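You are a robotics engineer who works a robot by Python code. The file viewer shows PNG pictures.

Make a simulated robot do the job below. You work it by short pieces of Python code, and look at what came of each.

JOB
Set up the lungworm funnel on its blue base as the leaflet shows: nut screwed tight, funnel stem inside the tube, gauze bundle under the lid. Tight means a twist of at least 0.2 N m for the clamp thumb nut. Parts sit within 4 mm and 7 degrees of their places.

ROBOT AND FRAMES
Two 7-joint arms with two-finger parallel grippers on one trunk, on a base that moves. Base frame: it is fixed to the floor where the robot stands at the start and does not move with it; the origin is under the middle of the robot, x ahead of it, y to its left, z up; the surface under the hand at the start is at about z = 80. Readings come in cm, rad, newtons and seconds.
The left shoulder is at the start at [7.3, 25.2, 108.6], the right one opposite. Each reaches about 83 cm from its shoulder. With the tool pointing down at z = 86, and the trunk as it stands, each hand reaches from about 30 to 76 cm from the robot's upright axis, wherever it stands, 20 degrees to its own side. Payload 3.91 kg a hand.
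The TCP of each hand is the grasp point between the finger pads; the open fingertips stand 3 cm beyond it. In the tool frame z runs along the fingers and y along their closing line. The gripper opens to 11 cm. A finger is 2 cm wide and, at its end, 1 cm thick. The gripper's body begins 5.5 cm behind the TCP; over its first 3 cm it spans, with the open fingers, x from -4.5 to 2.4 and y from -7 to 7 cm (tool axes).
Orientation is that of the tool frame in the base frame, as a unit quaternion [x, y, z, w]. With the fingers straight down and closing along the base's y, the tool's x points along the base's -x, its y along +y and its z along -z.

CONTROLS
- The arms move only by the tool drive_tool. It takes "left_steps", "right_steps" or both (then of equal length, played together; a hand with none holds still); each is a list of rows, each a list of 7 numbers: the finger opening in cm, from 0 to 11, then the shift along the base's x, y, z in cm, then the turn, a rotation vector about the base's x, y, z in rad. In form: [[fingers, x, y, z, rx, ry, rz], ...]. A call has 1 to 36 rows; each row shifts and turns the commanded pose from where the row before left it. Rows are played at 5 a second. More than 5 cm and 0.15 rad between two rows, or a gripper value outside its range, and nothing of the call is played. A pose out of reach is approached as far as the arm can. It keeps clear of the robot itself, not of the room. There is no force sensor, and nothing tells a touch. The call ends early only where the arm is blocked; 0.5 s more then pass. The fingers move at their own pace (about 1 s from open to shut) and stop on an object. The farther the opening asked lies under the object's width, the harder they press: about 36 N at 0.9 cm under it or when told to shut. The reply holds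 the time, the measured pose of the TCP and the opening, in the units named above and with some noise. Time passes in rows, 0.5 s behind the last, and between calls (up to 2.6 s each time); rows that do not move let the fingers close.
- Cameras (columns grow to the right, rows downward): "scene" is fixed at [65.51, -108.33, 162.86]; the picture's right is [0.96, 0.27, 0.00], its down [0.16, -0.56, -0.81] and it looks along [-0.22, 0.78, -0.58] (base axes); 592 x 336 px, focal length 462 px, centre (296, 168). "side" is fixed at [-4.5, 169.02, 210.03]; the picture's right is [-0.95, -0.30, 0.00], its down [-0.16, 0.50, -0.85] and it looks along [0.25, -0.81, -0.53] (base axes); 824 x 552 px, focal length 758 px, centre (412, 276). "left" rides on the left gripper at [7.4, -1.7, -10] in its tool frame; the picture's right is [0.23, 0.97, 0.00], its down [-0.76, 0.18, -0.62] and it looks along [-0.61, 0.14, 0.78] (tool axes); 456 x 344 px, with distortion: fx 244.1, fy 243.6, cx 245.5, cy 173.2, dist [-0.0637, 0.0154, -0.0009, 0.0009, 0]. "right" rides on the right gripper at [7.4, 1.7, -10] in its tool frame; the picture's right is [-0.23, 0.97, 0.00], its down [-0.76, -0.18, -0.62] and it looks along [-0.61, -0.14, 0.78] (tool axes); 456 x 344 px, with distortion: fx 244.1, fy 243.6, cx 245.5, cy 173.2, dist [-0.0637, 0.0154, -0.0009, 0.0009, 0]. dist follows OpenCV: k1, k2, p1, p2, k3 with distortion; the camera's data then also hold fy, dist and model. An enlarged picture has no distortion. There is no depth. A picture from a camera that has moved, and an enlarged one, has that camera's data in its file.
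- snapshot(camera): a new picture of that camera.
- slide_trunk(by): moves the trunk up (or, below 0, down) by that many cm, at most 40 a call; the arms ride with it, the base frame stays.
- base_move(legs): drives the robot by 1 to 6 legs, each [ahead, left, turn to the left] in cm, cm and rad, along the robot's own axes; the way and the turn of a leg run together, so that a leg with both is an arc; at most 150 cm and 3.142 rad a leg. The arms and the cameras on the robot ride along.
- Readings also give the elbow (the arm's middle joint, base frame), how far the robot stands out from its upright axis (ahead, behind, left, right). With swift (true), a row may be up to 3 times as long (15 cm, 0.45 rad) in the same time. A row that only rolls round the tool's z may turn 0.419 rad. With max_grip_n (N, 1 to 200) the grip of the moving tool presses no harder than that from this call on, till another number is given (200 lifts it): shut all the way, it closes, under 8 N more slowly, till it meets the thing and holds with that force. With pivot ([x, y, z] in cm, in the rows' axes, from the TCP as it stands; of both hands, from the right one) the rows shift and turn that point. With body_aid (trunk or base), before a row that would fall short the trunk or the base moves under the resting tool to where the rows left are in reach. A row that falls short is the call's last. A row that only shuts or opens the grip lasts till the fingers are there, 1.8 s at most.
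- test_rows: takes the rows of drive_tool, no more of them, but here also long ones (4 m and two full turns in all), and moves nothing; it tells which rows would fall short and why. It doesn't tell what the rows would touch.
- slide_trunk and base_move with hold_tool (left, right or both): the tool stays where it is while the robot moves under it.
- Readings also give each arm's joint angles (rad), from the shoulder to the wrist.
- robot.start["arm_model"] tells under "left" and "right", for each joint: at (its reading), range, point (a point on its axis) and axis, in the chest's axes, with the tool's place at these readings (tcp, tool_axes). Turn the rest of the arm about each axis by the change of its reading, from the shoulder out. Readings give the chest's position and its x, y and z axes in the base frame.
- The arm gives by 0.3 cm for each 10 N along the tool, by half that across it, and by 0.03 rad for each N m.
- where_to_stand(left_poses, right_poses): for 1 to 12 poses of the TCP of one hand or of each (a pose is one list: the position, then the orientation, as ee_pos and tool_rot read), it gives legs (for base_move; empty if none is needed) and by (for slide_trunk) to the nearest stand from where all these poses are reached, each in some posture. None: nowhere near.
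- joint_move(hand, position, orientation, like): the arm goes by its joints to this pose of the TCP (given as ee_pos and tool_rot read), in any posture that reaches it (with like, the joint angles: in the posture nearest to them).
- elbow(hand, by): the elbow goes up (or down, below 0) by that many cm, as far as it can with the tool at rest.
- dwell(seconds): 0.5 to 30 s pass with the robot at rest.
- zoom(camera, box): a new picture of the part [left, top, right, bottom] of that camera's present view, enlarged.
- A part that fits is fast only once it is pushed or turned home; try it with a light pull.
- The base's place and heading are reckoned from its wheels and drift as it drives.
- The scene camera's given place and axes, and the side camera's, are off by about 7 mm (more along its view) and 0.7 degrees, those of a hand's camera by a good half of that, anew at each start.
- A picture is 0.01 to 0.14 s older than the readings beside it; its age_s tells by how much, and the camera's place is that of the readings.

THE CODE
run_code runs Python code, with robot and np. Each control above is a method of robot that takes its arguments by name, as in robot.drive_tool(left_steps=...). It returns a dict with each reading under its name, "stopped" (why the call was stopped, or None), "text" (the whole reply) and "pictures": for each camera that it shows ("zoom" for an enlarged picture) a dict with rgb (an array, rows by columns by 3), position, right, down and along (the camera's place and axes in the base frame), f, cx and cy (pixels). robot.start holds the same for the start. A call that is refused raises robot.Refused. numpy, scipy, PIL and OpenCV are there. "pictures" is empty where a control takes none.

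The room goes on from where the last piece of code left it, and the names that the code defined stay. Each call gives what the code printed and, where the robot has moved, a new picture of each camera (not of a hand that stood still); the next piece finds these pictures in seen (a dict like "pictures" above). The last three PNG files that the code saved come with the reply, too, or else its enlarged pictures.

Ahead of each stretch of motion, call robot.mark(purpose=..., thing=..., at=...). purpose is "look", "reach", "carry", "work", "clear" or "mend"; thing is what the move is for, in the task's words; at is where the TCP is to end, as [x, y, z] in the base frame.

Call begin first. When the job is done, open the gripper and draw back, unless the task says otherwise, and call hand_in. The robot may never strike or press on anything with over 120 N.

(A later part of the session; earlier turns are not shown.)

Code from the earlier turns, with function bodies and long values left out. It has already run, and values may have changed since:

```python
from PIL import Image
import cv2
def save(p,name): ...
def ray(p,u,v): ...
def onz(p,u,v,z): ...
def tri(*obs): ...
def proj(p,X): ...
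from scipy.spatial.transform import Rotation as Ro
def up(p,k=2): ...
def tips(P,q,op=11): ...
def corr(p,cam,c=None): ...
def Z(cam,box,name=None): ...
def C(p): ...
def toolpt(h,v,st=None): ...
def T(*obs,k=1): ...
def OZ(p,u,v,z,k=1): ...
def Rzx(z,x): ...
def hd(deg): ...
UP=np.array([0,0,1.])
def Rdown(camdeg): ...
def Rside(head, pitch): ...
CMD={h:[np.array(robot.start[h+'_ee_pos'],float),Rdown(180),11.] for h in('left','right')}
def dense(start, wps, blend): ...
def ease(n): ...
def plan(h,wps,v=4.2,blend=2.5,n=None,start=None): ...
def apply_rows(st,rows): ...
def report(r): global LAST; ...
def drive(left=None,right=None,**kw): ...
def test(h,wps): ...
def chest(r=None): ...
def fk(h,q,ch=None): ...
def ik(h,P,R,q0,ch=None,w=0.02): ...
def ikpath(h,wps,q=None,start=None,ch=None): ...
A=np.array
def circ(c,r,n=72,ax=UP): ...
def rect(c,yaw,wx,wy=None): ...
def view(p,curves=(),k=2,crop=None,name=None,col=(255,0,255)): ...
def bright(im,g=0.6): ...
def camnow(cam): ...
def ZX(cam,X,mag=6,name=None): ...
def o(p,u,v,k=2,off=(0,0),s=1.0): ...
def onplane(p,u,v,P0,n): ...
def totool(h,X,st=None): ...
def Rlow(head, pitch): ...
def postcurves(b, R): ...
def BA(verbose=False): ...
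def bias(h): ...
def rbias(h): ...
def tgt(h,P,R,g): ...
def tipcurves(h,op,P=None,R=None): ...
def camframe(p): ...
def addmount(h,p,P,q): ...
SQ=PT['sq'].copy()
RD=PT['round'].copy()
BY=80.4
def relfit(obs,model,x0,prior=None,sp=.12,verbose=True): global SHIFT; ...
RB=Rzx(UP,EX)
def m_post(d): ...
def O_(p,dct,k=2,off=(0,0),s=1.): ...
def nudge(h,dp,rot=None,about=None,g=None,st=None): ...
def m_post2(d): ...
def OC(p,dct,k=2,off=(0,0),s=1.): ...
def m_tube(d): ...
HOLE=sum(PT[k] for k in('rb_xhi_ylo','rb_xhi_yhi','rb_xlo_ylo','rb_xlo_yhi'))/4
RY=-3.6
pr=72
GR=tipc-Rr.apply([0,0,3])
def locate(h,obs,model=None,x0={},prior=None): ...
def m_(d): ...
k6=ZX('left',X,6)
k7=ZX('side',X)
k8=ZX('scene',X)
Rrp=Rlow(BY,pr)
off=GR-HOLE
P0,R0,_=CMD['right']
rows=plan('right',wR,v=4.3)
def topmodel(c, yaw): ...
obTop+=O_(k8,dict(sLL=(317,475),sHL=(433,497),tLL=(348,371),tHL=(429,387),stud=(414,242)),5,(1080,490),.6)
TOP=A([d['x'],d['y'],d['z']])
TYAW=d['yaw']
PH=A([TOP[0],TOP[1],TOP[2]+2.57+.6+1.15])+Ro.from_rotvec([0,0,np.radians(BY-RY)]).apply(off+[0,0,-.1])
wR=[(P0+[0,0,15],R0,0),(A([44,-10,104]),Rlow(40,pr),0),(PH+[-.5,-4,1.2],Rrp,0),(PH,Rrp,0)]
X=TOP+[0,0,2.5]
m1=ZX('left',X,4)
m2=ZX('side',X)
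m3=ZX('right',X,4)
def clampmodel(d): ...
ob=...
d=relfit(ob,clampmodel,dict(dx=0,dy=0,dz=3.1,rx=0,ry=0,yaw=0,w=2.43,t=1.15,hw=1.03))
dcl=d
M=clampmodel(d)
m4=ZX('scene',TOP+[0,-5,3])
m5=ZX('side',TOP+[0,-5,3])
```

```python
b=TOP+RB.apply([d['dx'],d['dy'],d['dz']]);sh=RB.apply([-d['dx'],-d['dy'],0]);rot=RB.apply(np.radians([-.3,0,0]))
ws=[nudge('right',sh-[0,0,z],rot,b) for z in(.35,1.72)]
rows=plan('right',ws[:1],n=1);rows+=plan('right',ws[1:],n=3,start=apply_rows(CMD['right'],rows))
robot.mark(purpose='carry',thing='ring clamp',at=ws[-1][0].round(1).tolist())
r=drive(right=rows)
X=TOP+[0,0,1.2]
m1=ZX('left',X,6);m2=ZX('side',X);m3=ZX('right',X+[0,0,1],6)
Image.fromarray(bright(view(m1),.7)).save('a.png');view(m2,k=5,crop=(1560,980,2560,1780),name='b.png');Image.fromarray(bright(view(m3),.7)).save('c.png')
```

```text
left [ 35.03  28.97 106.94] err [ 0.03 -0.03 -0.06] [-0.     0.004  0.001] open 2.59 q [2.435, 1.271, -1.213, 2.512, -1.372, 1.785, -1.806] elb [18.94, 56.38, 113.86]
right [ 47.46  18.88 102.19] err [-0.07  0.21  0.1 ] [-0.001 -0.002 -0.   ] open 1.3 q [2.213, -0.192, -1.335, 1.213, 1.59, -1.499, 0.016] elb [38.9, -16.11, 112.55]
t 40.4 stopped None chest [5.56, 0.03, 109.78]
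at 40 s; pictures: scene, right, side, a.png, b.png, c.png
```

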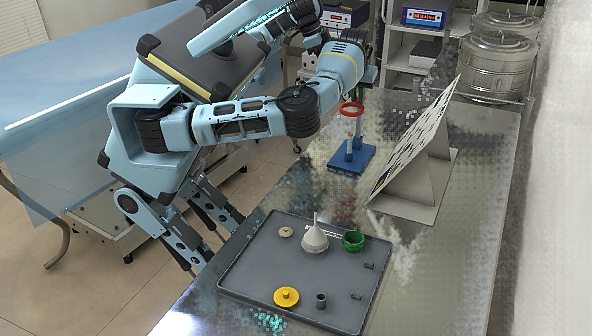

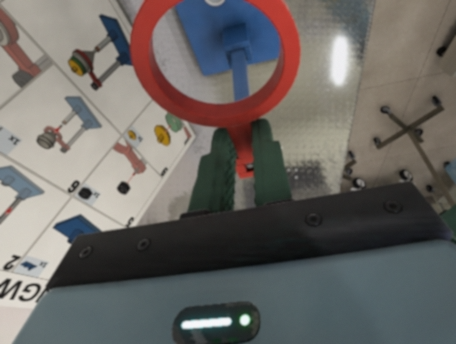

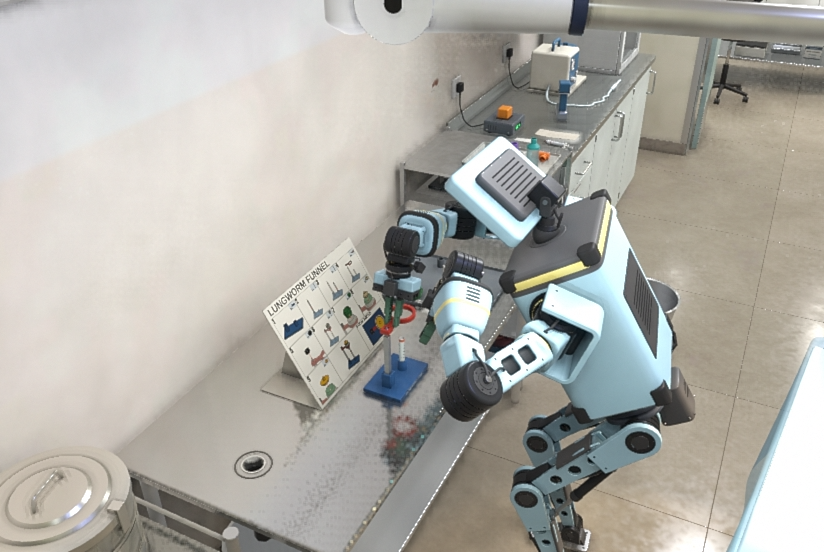

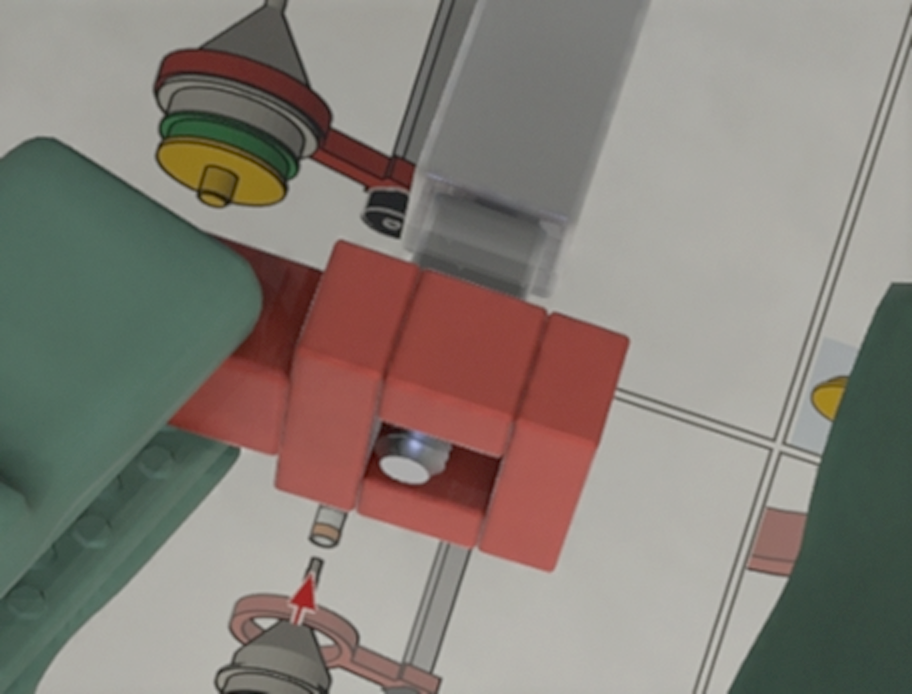

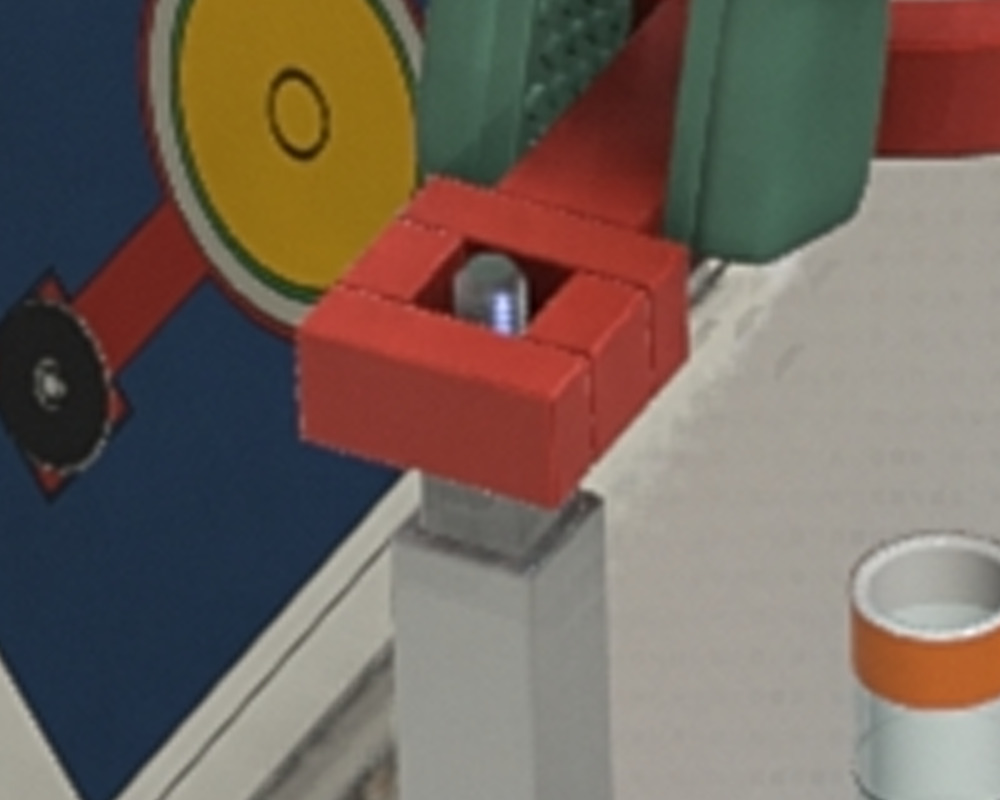

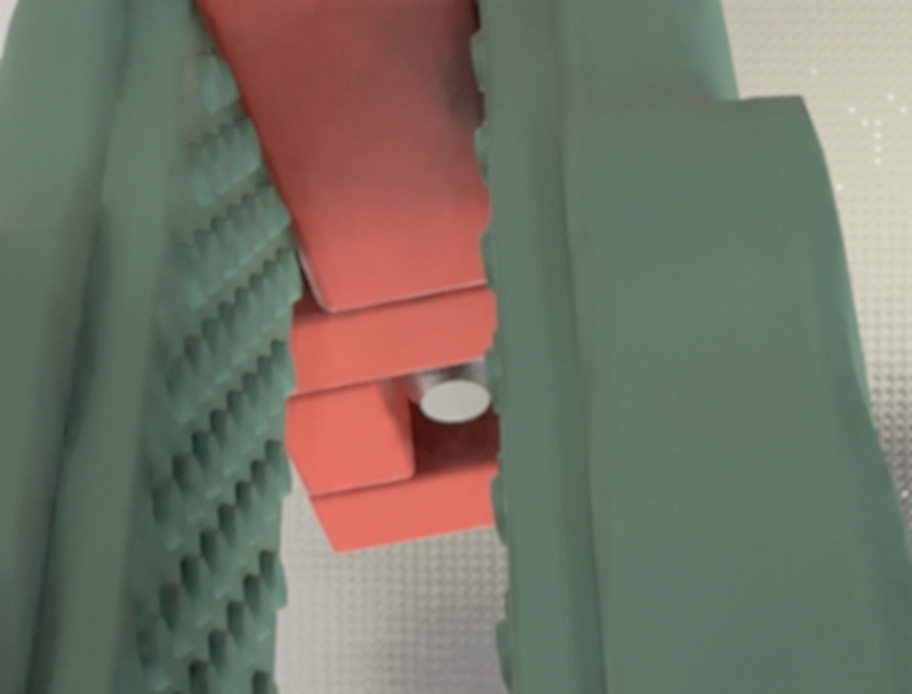

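```python
ob=O_(m1,dict(BLL=(338,238),BLH=(631,336),THL=(274,488),THH=(553,573),hLL=(377,420),hLH=(500,458),hHL=(363,478),hHH=(486,516),sLL=(417,166),sLH=(576,220),sHH=(551,299),sHL=(400,246),stud=(404,468)),s=1.5)
ob+=O_(m2,dict(THH=(296,328),TLH=(554,396),TLL=(688,246),THL=(433,175),BHH=(299,436),BLH=(555,509),BLL=(690,352),hHH=(413,302),hLH=(523,333),hLL=(575,267),hHL=(464,237),sHH=(392,535),sLH=(528,574),sLL=(603,493),stud=(489,264)),5,(1560,980),.5)
ob+=O_(m3,dict(THH=(336,553),hHH=(417,475),hHL=(382,382),stud=(455,401)),s=1.5)
d=relfit(ob,clampmodel,dict(dcl,rx=0,ry=0,yaw=0),prior=dict(rx=.3,ry=.3,w=.01,t=.01,hw=.01))
print(m1['position'],m3['position'])
```

```text
{'dx': (-0.142, 0.013), 'dy': (0.203, 0.012), 'dz': (1.413, 0.014), 'rx': (-0.136, 0.23), 'ry': (0.047, 0.235), 'yaw': (0.604, 0.271), 'w': (2.421, 0.008), 't': (1.13, 0.008), 'hw': (1.024, 0.008)}
cam shifts {'left': [-0.02, 0.08, -0.01], 'right': [0.19, -0.02, -0.03], 'side': [0.06, -0.03, 0.09]}
[('le', 'BLL', [-0.8, -0.1]), ('le', 'BLH', [0.1, 0.2]), ('le', 'THL', [-0.0, 0.4]), ('le', 'THH', [0.6, 0.3]), ('le', 'hLL', [-0.4, -0.7]), ('le', 'hLH', [0.7, 0.0]), ('le', 'hHL', [0.7, -0.7]), ('le', 'hHH', [-0.2, -1.1]), ('le', 'sLL', [0.5, -0.4]), ('le', 'sLH', [-1.0, 0.3]), ('le', 'sHH', [-0.6, 0.2]), ('le', 'sHL', [-0.1, 1.0]), ('le', 'stud', [0.3, 0.8]), ('si', 'THH', [0.3, -0.5]), ('si', 'TLH', [-0.1, 0.3]), ('si', 'TLL', [-0.3, -0.2]), ('si', 'THL', [-0.1, -0.1]), ('si', 'BHH', [0.6, -0.2]), ('si', 'BLH', [0.4, -0.4]), ('si', 'BLL', [-0.1, 0.4]), ('si', 'hHH', [-0.6, 0.0]), ('si', 'hLH', [-1.0, -0.1]), ('si', 'hLL', [-0.1, 0.2]), ('si', 'hHL', [0.6, 0.2]), ('si', 'sHH', [-0.5, -0.0]), ('si', 'sLH', [0.4, 0.4]), ('si', 'sLL', [0.4, -0.3]), ('si', 'stud', [0.1, 0.3]), ('ri', 'THH', [-0.2, 1.4]), ('ri',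 'hHH', [1.2, 0.1]), ('ri', 'hHL', [-0.7, -1.0]), ('ri', 'stud', [0.1, -0.4])]
[ 24.47  26.48 113.1 ] [ 44.24   9.17 109.39]
at 40 s; pictures: none, as the robot has not moved
```

```python
b=TOP+RB.apply([d['dx'],d['dy'],d['dz']]);sh=RB.apply([-d['dx'],-d['dy'],0])*.85
w=nudge('right',sh-[0,0,.05],[0,0,np.radians(-.3)],b)
robot.mark(purpose='carry',thing='ring clamp',at=w[0].round(1).tolist())
r=drive(right=plan('right',[w],n=2))
m1=ZX('left',X,6);m2=ZX('side',X);m3=ZX('right',X+[0,0,1],6)
Image.fromarray(bright(view(m1),.7)).save('a.png');view(m2,k=5,crop=(1560,980,2560,1780),name='b.png');Image.fromarray(bright(view(m3),.7)).save('c.png')
```

```text
left [ 35.03  28.96 106.94] err [ 0.03 -0.04 -0.06] [-0.     0.004  0.001] open 2.59 q [2.435, 1.271, -1.213, 2.512, -1.372, 1.785, -1.806] elb [18.94, 56.38, 113.86]
right [ 47.72  18.67 102.07] err [0.12 0.19 0.03] [ 0.002  0.001 -0.002] open 1.3 q [2.211, -0.187, -1.335, 1.216, 1.587, -1.499, 0.024] elb [39.18, -16.27, 112.93]
t 41.2 stopped None chest [5.56, 0.02, 109.78]
at 41 s; pictures: scene, side, a.png, b.png, c.png
```

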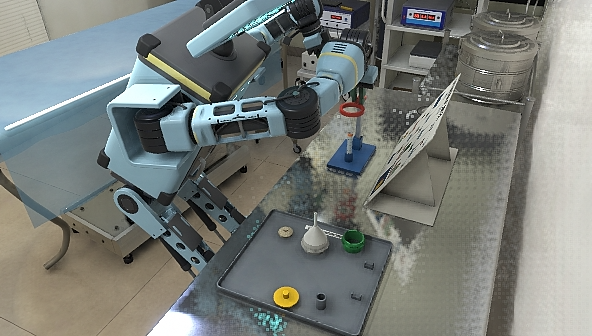

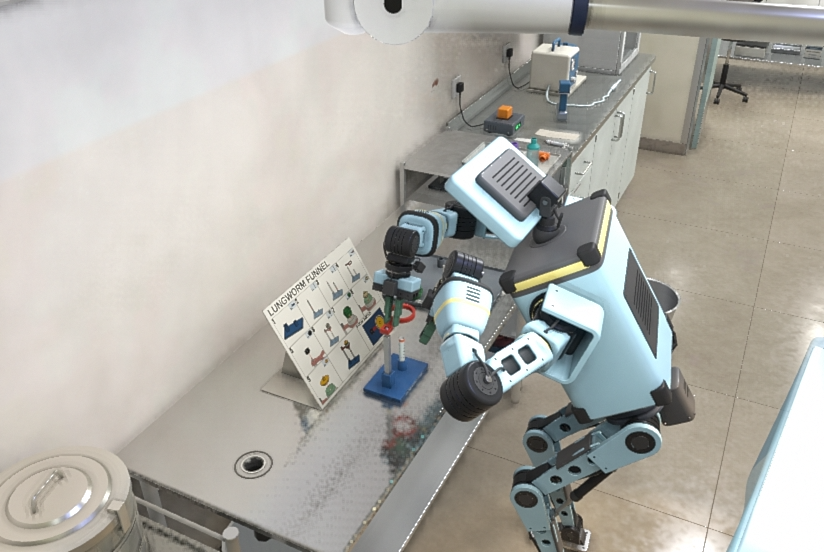

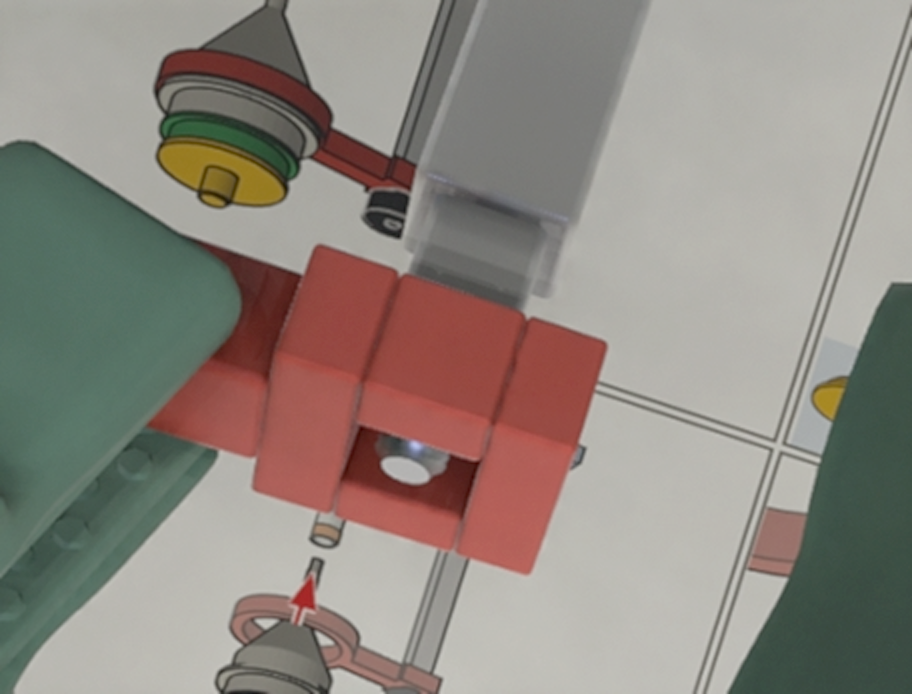

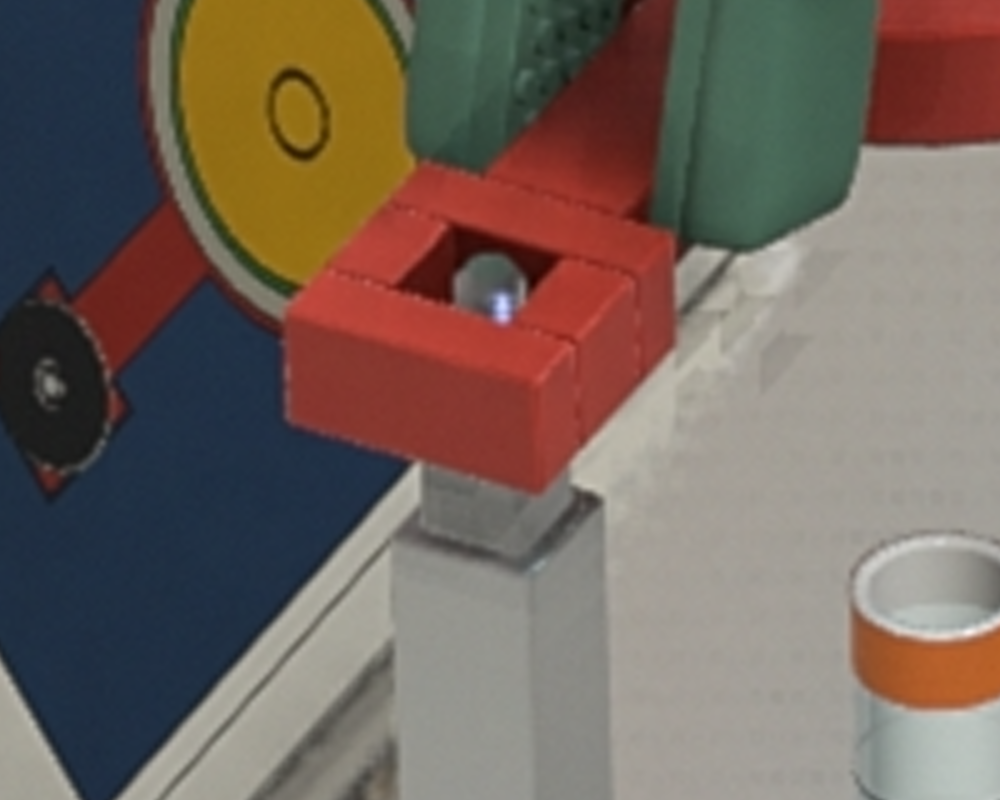

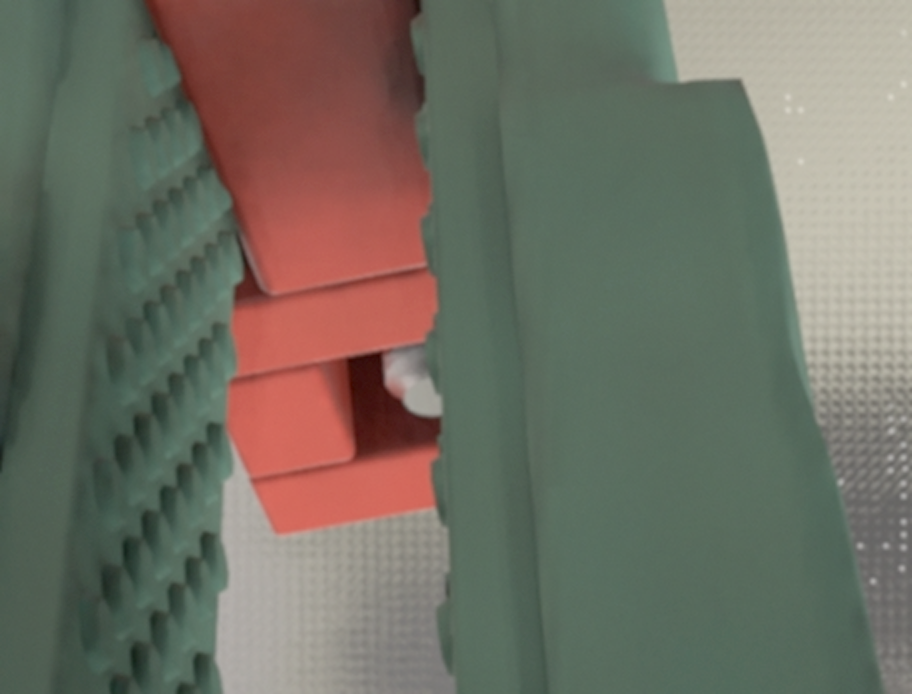

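```python
ob=O_(m1,dict(BLL=(317,243),BLH=(609,341),THL=(252,491),THH=(530,576),hLL=(355,424),hLH=(478,462),hHL=(340,482),hHH=(463,520),sLL=(418,166),sLH=(577,220),sHH=(552,299),sHL=(401,246),stud=(405,468)),s=1.5)
ob+=O_(m2,dict(THH=(282,313),TLH=(539,381),TLL=(674,232),THL=(419,161),BHH=(285,421),BLH=(541,495),BLL=(676,338),hHH=(397,287),hLH=(508,318),hLL=(560,253),hHL=(449,222),sHH=(392,535),sLH=(528,574),sLL=(603,493),stud=(489,264)),5,(1560,980),.5)
ob+=O_(m3,dict(THH=(277,535),hHH=(358,458),hHL=(323,364),stud=(434,395)),s=2)
d=relfit(ob,clampmodel,dict(dcl,rx=0,ry=0,yaw=0),prior=dict(rx=.3,ry=.3,w=.01,t=.01,hw=.01),verbose=False)
```

```text
{'dx': (0.08, 0.014), 'dy': (0.038, 0.012), 'dz': (1.39, 0.015), 'rx': (-0.071, 0.234), 'ry': (0.05, 0.237), 'yaw': (0.416, 0.279), 'w': (2.422, 0.008), 't': (1.131, 0.008), 'hw': (1.025, 0.008)}
at 41 s; pictures: none, as the robot has not moved
```

```python
sh=RB.apply([-.06,-.035,0])
ws=[nudge('right',sh-[0,0,z]) for z in(.05,.42)]
rows=plan('right',ws[:1],n=1);rows+=plan('right',ws[1:],n=2,start=apply_rows(CMD['right'],rows))
robot.mark(purpose='work',thing='ring clamp',at=ws[-1][0].round(1).tolist())
r=drive(right=rows)
m1=ZX('left',X,6);m2=ZX('side',X);m3=ZX('right',X+[0,0,1],6)
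Image.fromarray(bright(view(m1),.7)).save('a.png');view(m2,k=5,crop=(1560,980,2560,1780),name='b.png');Image.fromarray(bright(view(m3),.7)).save('c.png')
```

```text
left [ 35.04  28.96 106.94] err [ 0.04 -0.04 -0.06] [-0.     0.004  0.001] open 2.59 q [2.435, 1.271, -1.213, 2.512, -1.372, 1.785, -1.806] elb [18.94, 56.38, 113.86]
right [ 47.76  18.43 101.53] err [ 0.22 -0.03 -0.09] [ 0.002  0.001 -0.002] open 1.3 q [2.203, -0.182, -1.339, 1.229, 1.581, -1.494, 0.028] elb [39.42, -16.16, 112.46]
t 41.9 stopped None chest [5.57, 0.01, 109.78]
at 42 s; pictures: scene, right, side, a.png, b.png, c.png
```

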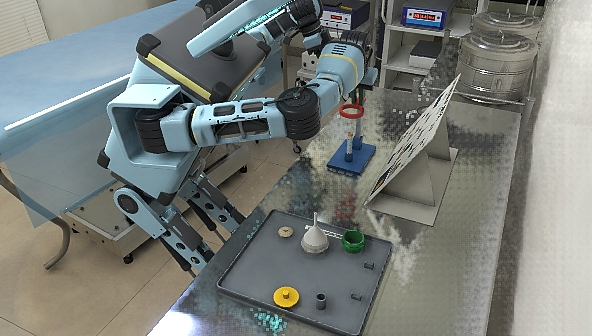

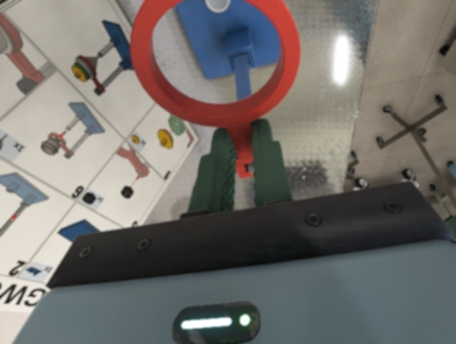

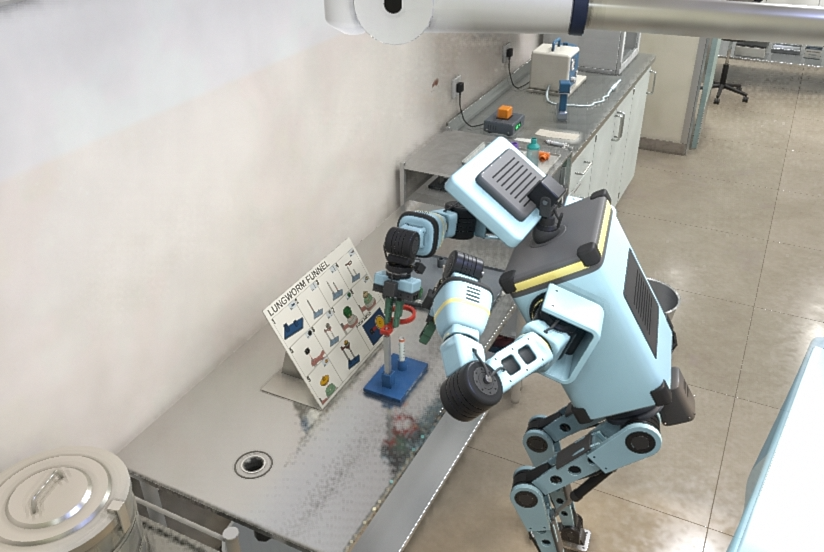

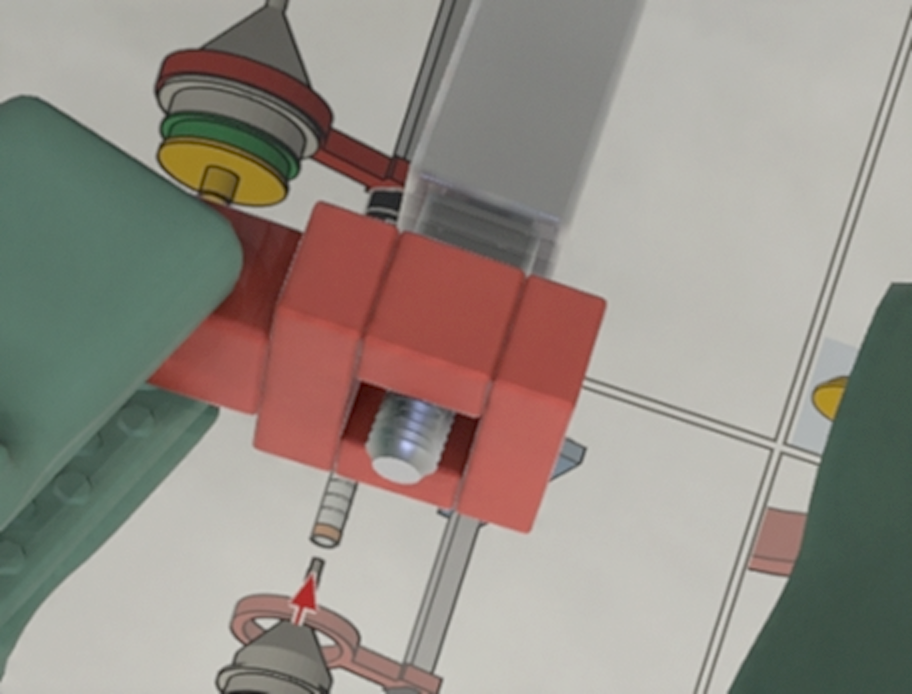

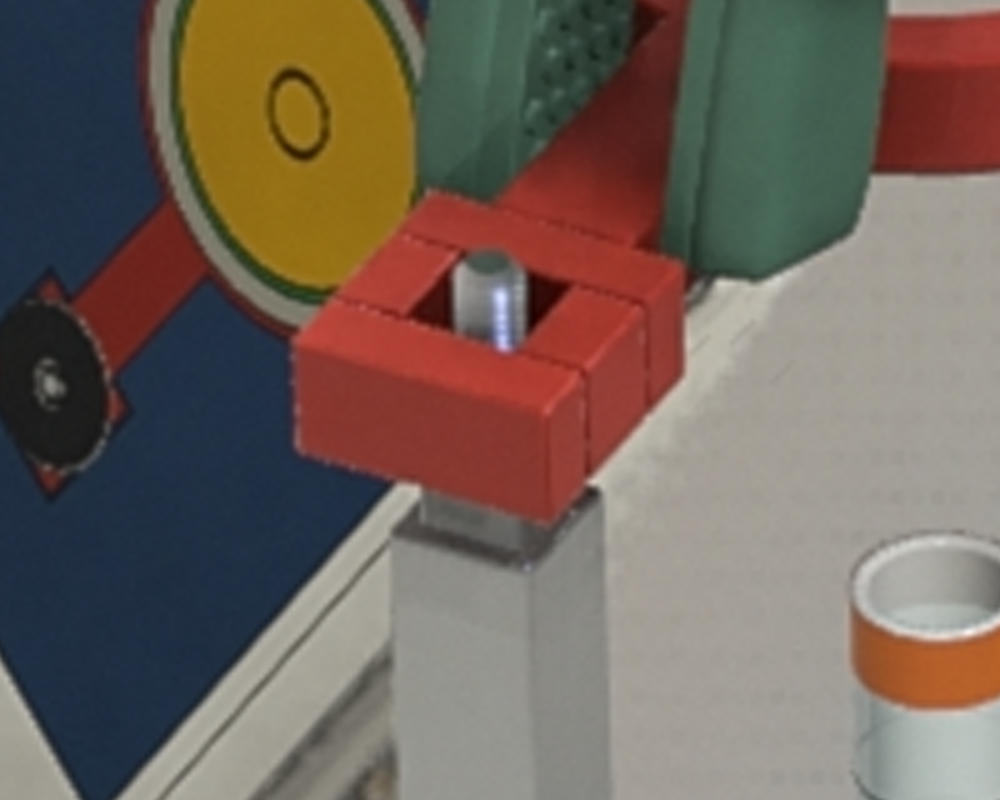

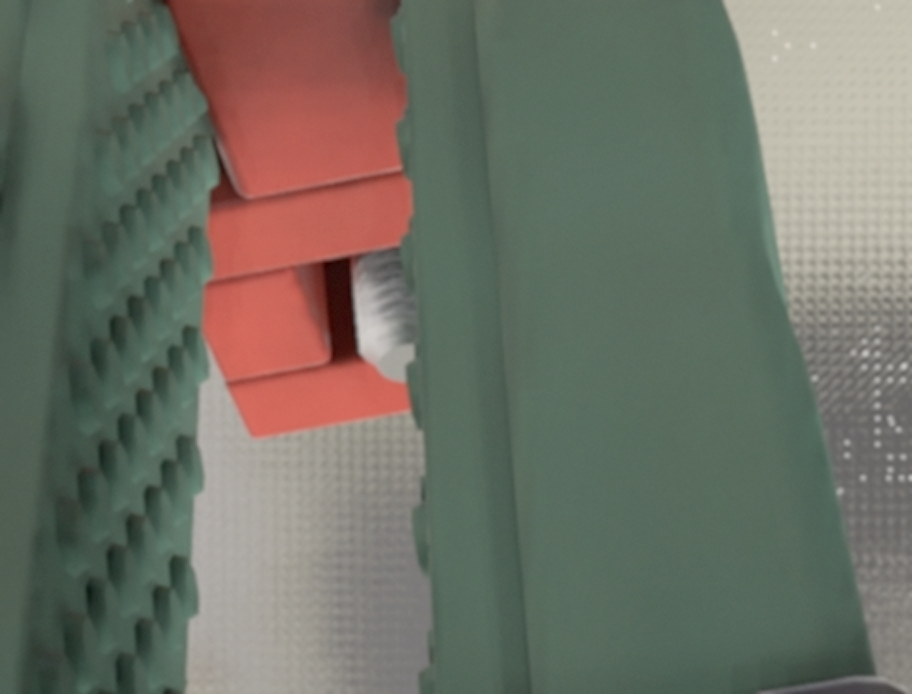

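```python
w=nudge('right',RB.apply([0,.04,-1.13]))
robot.mark(purpose='work',thing='ring clamp',at=w[0].round(1).tolist())
r=drive(right=plan('right',[w],n=3))
m1=ZX('left',X,6);m2=ZX('side',X);m3=ZX('right',X+[0,0,1],6)
Image.fromarray(bright(view(m1),.7)).save('a.png');view(m2,k=5,crop=(1560,980,2560,1780),name='b.png');Image.fromarray(bright(view(m3),.7)).save('c.png')
```

```text
left [ 35.01  28.95 106.95] err [ 0.01 -0.05 -0.05] [-0.     0.004  0.001] open 2.59 q [2.435, 1.271, -1.213, 2.512, -1.372, 1.785, -1.806] elb [18.94, 56.38, 113.86]
right [ 47.56  18.59 100.75] err [0.01 0.1  0.26] [ 0.004 -0.004 -0.004] open 1.3 q [2.185, -0.18, -1.347, 1.241, 1.566, -1.478, 0.035] elb [39.53, -16.49, 112.11]
t 42.9 stopped None chest [5.53, -0.0, 109.79]
at 43 s; pictures: scene, right, side, a.png, b.png, c.png
```

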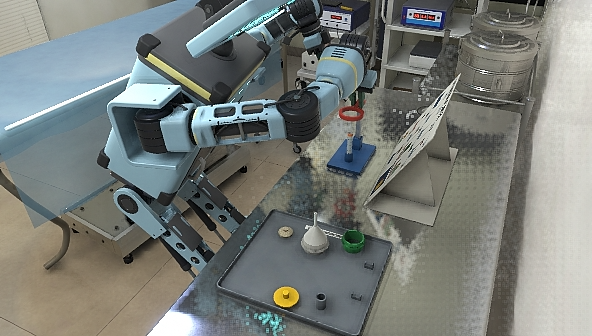

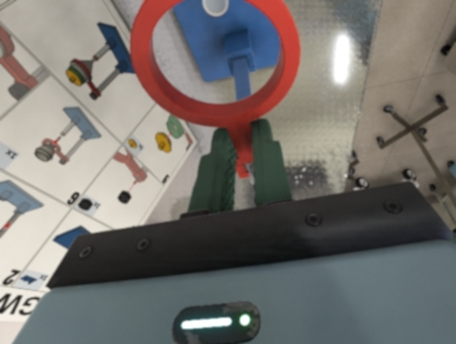

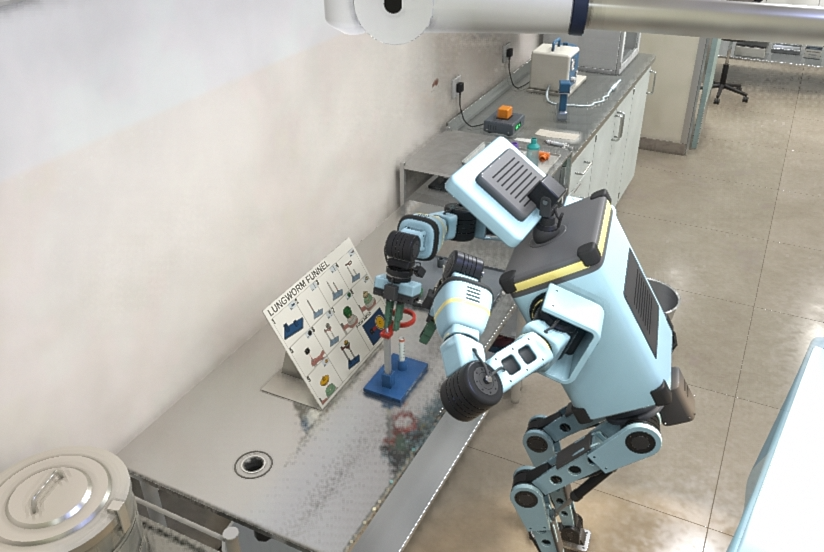

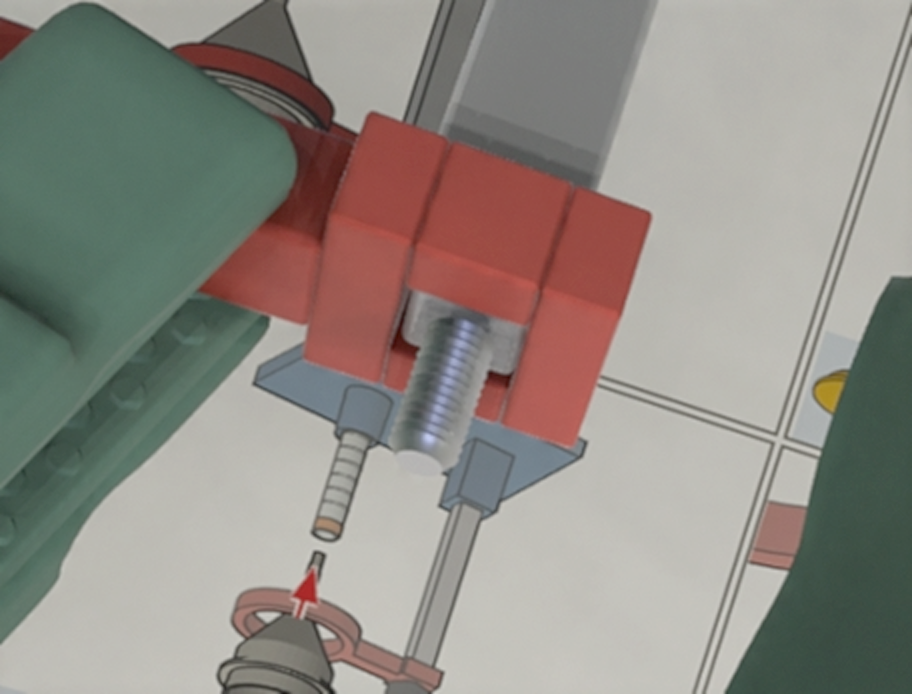

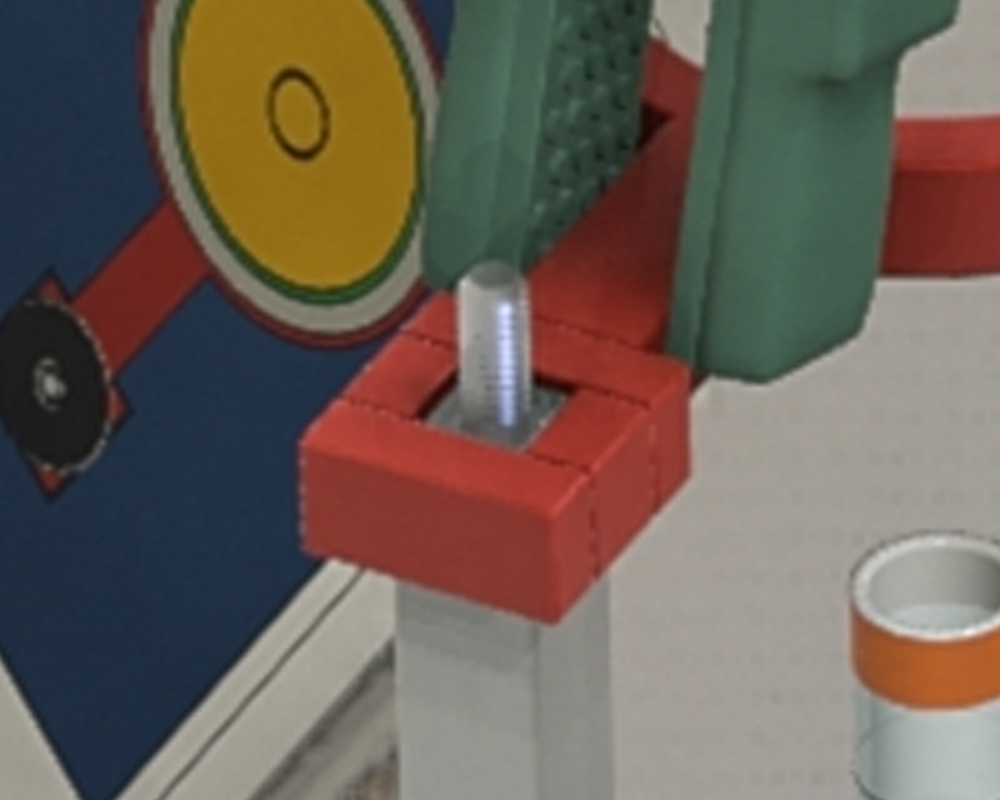

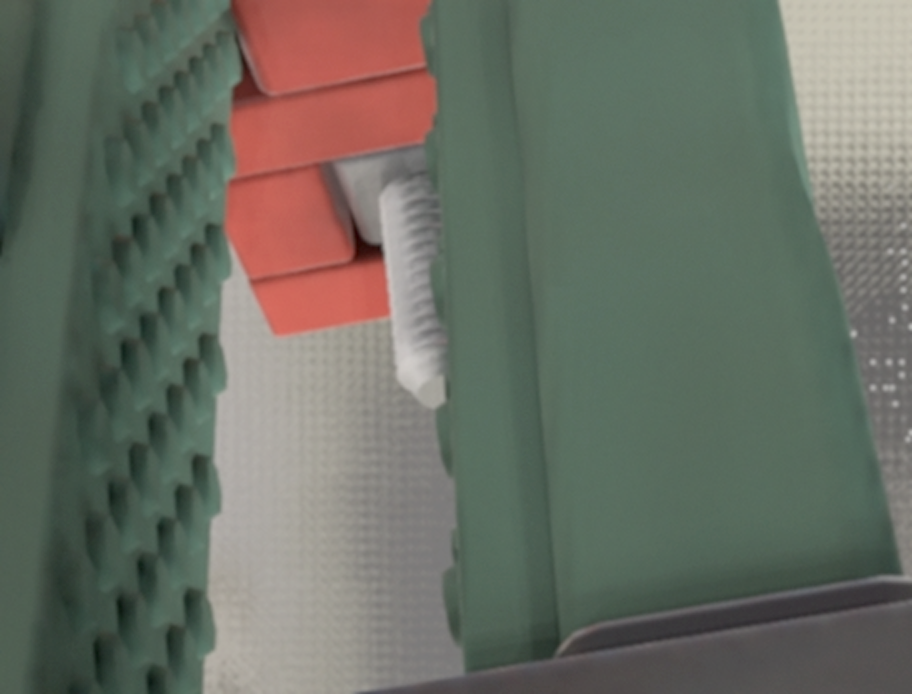

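```python
def clampmodel2(d):
    M=clampmodel(d);M2=topmodel(TOP+RB.apply([d['px'],d['py'],0]),TYAW);M.update(M2);return M
ob=O_(m1,dict(BLL=(370,110),BLH=(653,212),THL=(303,357),THH=(575,448),hLL=(408,288),hLH=(529,328),stud=(419,463),tHL=(402,338),tHH=(515,377)),s=1.5)
ob+=O_(m2,dict(THH=(299,445),TLH=(555,514),TLL=(691,365),BHH=(302,552),BLH=(557,626),BLL=(693,471),hHH=(416,419),hLH=(526,451),hLL=(578,386),stud=(494,274)),5,(1560,980),.5)
ob+=O_(m3,dict(THH=(275,337),hHH=(356,260),hHL=(321,166),stud=(432,388),tHH=(370,246)),s=2)
d=relfit(ob,clampmodel2,dict(dcl,rx=0,ry=0,yaw=0,dz=0,px=0,py=0),prior=dict(rx=.5,ry=.5,w=.01,t=.01,hw=.01,px=.1,py=.1))
```

```text
{'dx': (0.015, 0.064), 'dy': (0.074, 0.066), 'dz': (0.096, 0.018), 'rx': (-0.013, 0.327), 'ry': (0.083, 0.324), 'yaw': (0.002, 0.343), 'w': (2.423, 0.008), 't': (1.128, 0.008), 'hw': (1.022, 0.008), 'px': (0.015, 0.063), 'py': (0.089, 0.066)}
cam shifts {'left': [-0.02, 0.06, -0.06], 'right': [0.08, 0.09, 0.0], 'side': [-0.02, -0.04, 0.06]}
[('le', 'BLL', [0.0, 0.0]), ('le', 'BLH', [0.9, 0.0]), ('le', 'THL', [0.7, 1.3]), ('le', 'THH', [0.4, -0.1]), ('le', 'hLL', [-0.3, -0.4]), ('le', 'hLH', [-0.5, -0.0]), ('le', 'stud', [-0.0, 0.3]), ('le', 'tHL', [0.2, 0.2]), ('le', 'tHH', [-1.5, -1.1]), ('si', 'THH', [0.5, -0.5]), ('si', 'TLH', [0.0, 0.4]), ('si', 'TLL', [-0.1, -0.1]), ('si', 'BHH', [0.8, -0.2]), ('si', 'BLH', [0.4, -0.2]), ('si', 'BLL', [0.1, 0.3]), ('si', 'hHH', [-0.3, 0.1]), ('si', 'hLH', [-1.0, -0.1]), ('si', 'hLL', [0.1, 0.2]), ('si', 'stud', [-0.5, 0.1]), ('ri', 'THH', [-0.8, 0.7]), ('ri', 'hHH', [0.4, -0.6]), ('ri', 'hHL', [-1.2, -0.4]), ('ri', 'stud', [6.3, 1.1]), ('ri', 'tHH', [-4.9, -1.1])]
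at 43 s; pictures: none, as the robot has not moved
```

```python
RCN=A([RD[0],RD[1]+.05,97.95]);Rh=Rlow(BY,40);PHd=RCN-Rh.apply([0,0,2.0])
P0,R0,_=CMD['right']
wR=[(PHd,Rh,8.8)]
ikpath('right',wR)
rows=plan('right',wR,start=[P0,R0,8.8],v=3.5)
t=robot.test_rows(right_steps=rows)['text'];print(len(rows),t)
if t.startswith('every row'):
    robot.mark(purpose='clear',thing='ring clamp',at=P0.round(1).tolist())
    r=drive(right=[[8.8,0,0,0,0,0,0]])
    robot.mark(purpose='reach',thing='ring clamp (to steady it)',at=PHd.round(1).tolist())
    r=drive(right=rows)
    M=clampmodel(dict(dcl,dx=0,dy=.05,dz=.09,rx=0,ry=0,yaw=0));cur=[M[k] for k in('ro','ri','rb')]+[A([M['T'+k] for k in('HH','HL','LL','LH','HH')])]
    m1=ZX('left',TOP+[-1,-5,1],2.2);m2=ZX('side',TOP+[-1,-5,1]);m3=ZX('right',TOP+[0,0,1],2.2)
    Image.fromarray(bright(view(m1,cur),.7)).save('a.png');view(m2,cur,k=3,crop=(736,428,1736,1228),name='b.png');Image.fromarray(bright(view(m3,cur),.7)).save('c.png')
```

```text
right [46.6 12.6 99.2] err 0.0 q [ 1.88  0.26 -1.24  1.83  1.32 -1.02  0.12] elb [ 40. -31. 102.] wr [ 44.  -2. 111.]
9 every row is in reach
left [ 35.03  28.96 106.95] err [ 0.03 -0.04 -0.05] [-0.     0.004  0.001] open 2.59 q [2.435, 1.271, -1.213, 2.512, -1.372, 1.785, -1.806] elb [18.94, 56.38, 113.86]
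right [ 47.5   18.66 100.47] err [-0.05  0.17 -0.02] [-0.001  0.002 -0.003] open 8.8 q [2.183, -0.183, -1.351, 1.234, 1.566, -1.482, 0.033] elb [39.59, -16.41, 111.93]
t 43.9 stopped None chest [5.56, 0.02, 109.78]
left [ 35.03  28.96 106.94] err [ 0.03 -0.04 -0.06] [-0.     0.004  0.001] open 2.59 q [2.435, 1.271, -1.211, 2.512, -1.37, 1.785, -1.806] elb [18.94, 56.38, 113.86]
right [46.68 12.8  99.22] err [ 0.04  0.17 -0.02] [-0.002  0.005  0.004] open 8.8 q [1.901, 0.258, -1.26, 1.824, 1.34, -1.0, 0.124] elb [39.78, -30.65, 102.82]
t 46.0 stopped None chest [5.56, 0.02, 109.76]
at 46 s; pictures: scene, right, side, a.png, b.png, c.png
```

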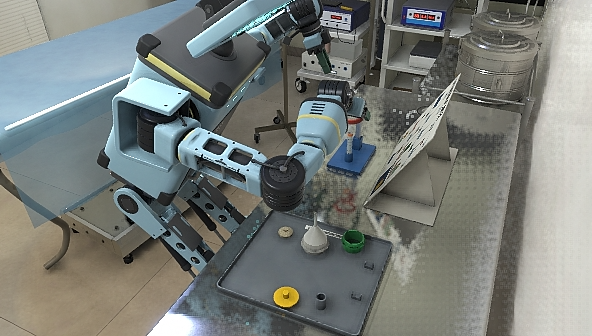

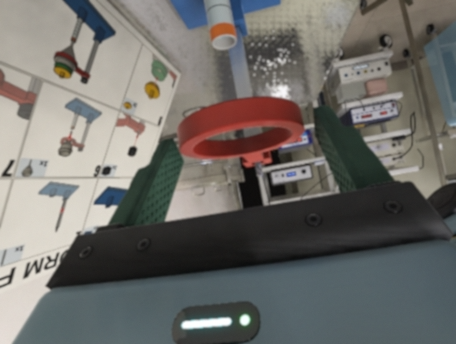

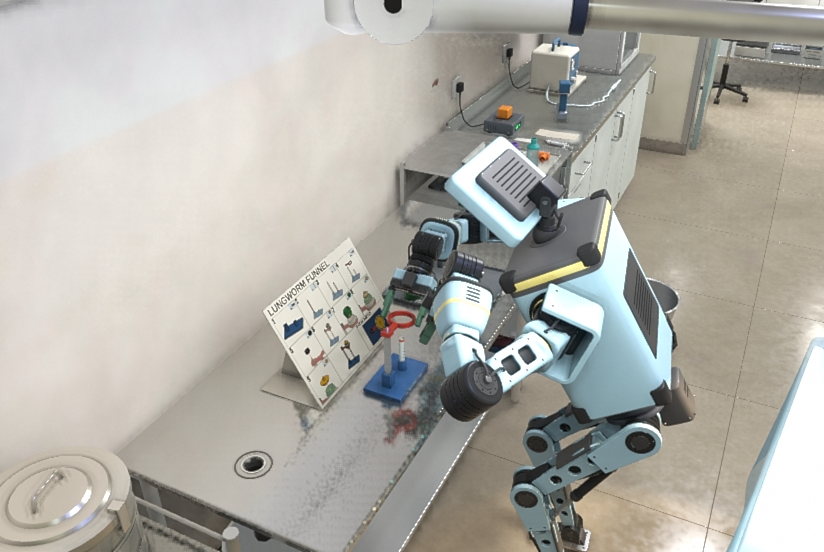

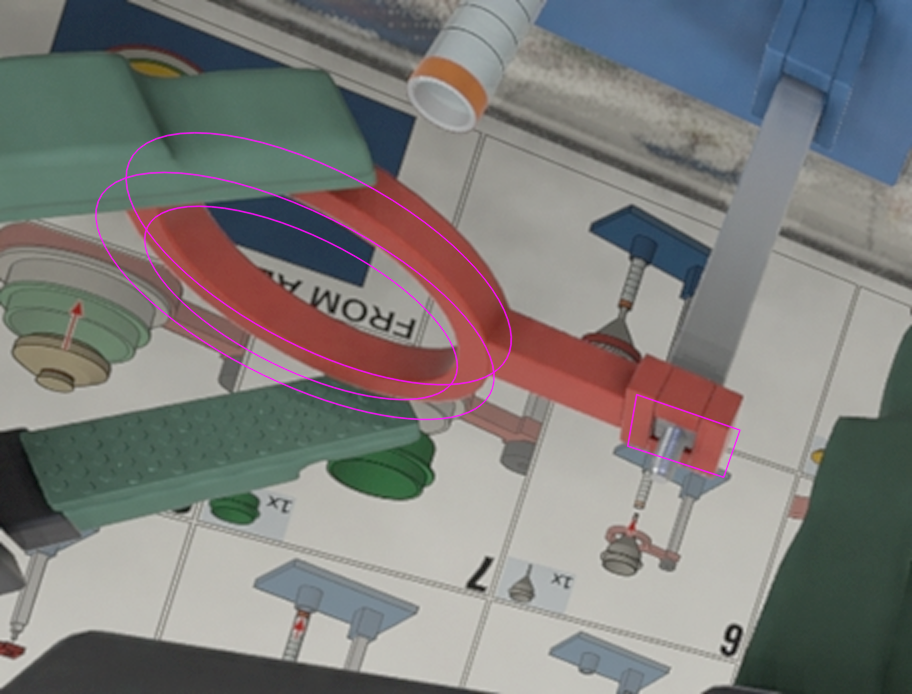

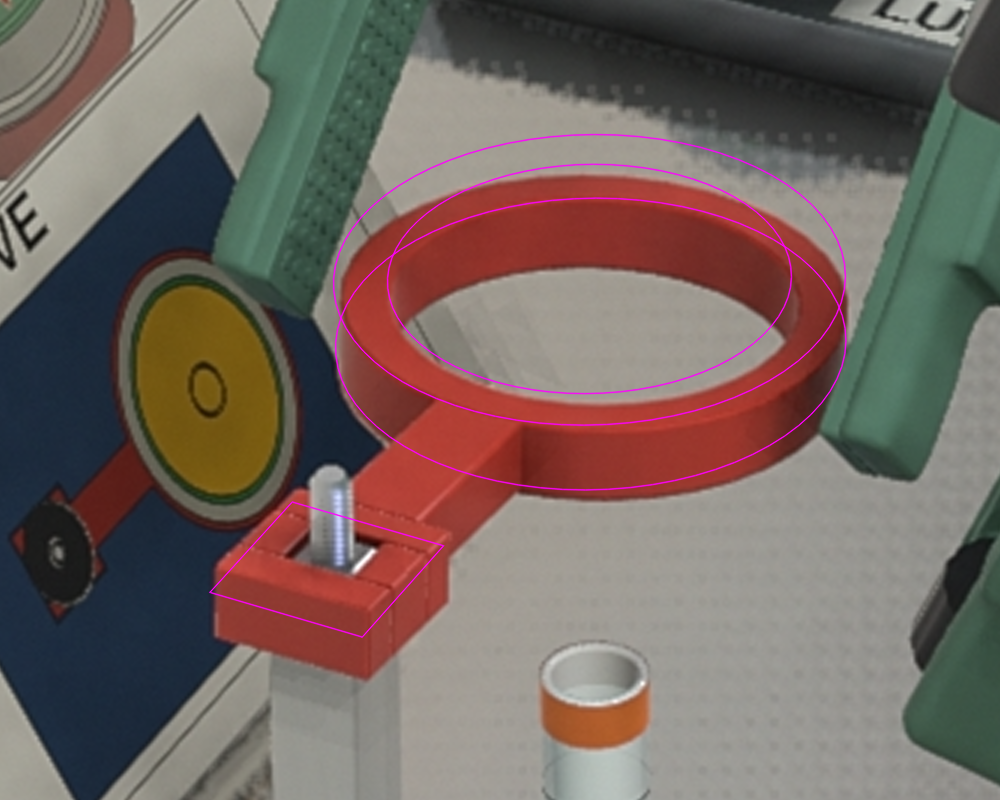

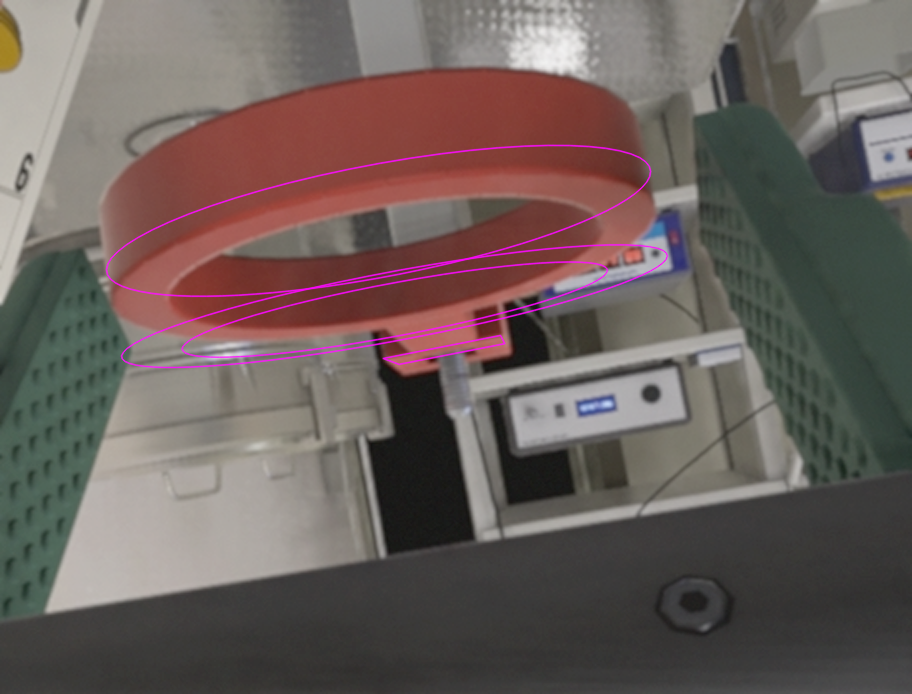

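```python
def camtool(h):   # calibrated camera in the tool frame
    s=1 if h=='right' else -1
    return corr(dict(position=A([7.4,1.7*s,-10]),right=A([-.2264*s,.974,0]),down=A([-.7625,-.1773*s,-.622]),along=A([-.606,-.1408*s,.783])),h)
def intool(p):
    q=dict(p);q.update(camtool(p['cam']));return q
n3=ZX('left',toolpt('left',[0,0,2.6]),5);X=TOP+[0,0,1.8]
n4=ZX('left',X,6);n5=ZX('side',X);n6=ZX('right',X,6)
q=intool(n3);im=bright(up(n3),.6)
for z in(2.15,3.35):
    for rr_ in(1.33,.33):
        cv2.polylines(im,[np.round(((proj(q,circ([0,0,z],rr_))+.5)*2-.5)*16).astype(np.int32)],False,(255,0,255),1,cv2.LINE_AA,4)
Image.fromarray(im).save('a.png')
Image.fromarray(np.hstack([bright(view(n4),.7)[:,200:712],bright(view(n6),.7)[:,200:712]])).save('b.png');view(n5,k=5,crop=(1560,980,2560,1780),name='c.png')
for hdg in(350,400,440):
    wL=[(A([39,30,108]),Rdown(230),0),(A([44,27,107.5]),Rdown((230+hdg)/2),0),(A([48.1,22.2,106]),Rdown(hdg-5),0),(A([48.1,21.9,103.8]),Rdown(hdg),0)]
    print(hdg);test('left',wL+[(A([48.1,21.9,102]),Rdown(hdg-k),0) for k in(0,60,120,180,240,300) if hdg-k>135])
ikpath('left',wL)
```

```text
350
every row is in reach
400
every row is in reach
440
every row is in reach
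left [ 39  30 108] err 0.0 q [ 2.43  1.11 -1.34  2.11 -1.16  1.93 -1.18] elb [ 23.  54. 115.] wr [ 39.  30. 127.]
left [ 44.   27.  107.5] err 0.0 q [ 2.53  0.97 -1.54  1.95 -1.19  1.83  0.6 ] elb [ 27.  51. 118.] wr [ 44.  27. 126.]
left [ 48.1  22.2 106. ] err 0.0 q [ 2.62  0.79 -1.74  1.82 -1.18  1.67  2.33] elb [ 30.  47. 121.] wr [ 48.  22. 125.]
left [ 48.1  21.9 103.8] err 0.0 q [ 2.59  0.79 -1.77  1.85 -1.21  1.62  2.43] elb [ 30.  47. 120.] wr [ 48.  22. 123.]
at 46 s; pictures: scene, side, a.png, b.png, c.png
```

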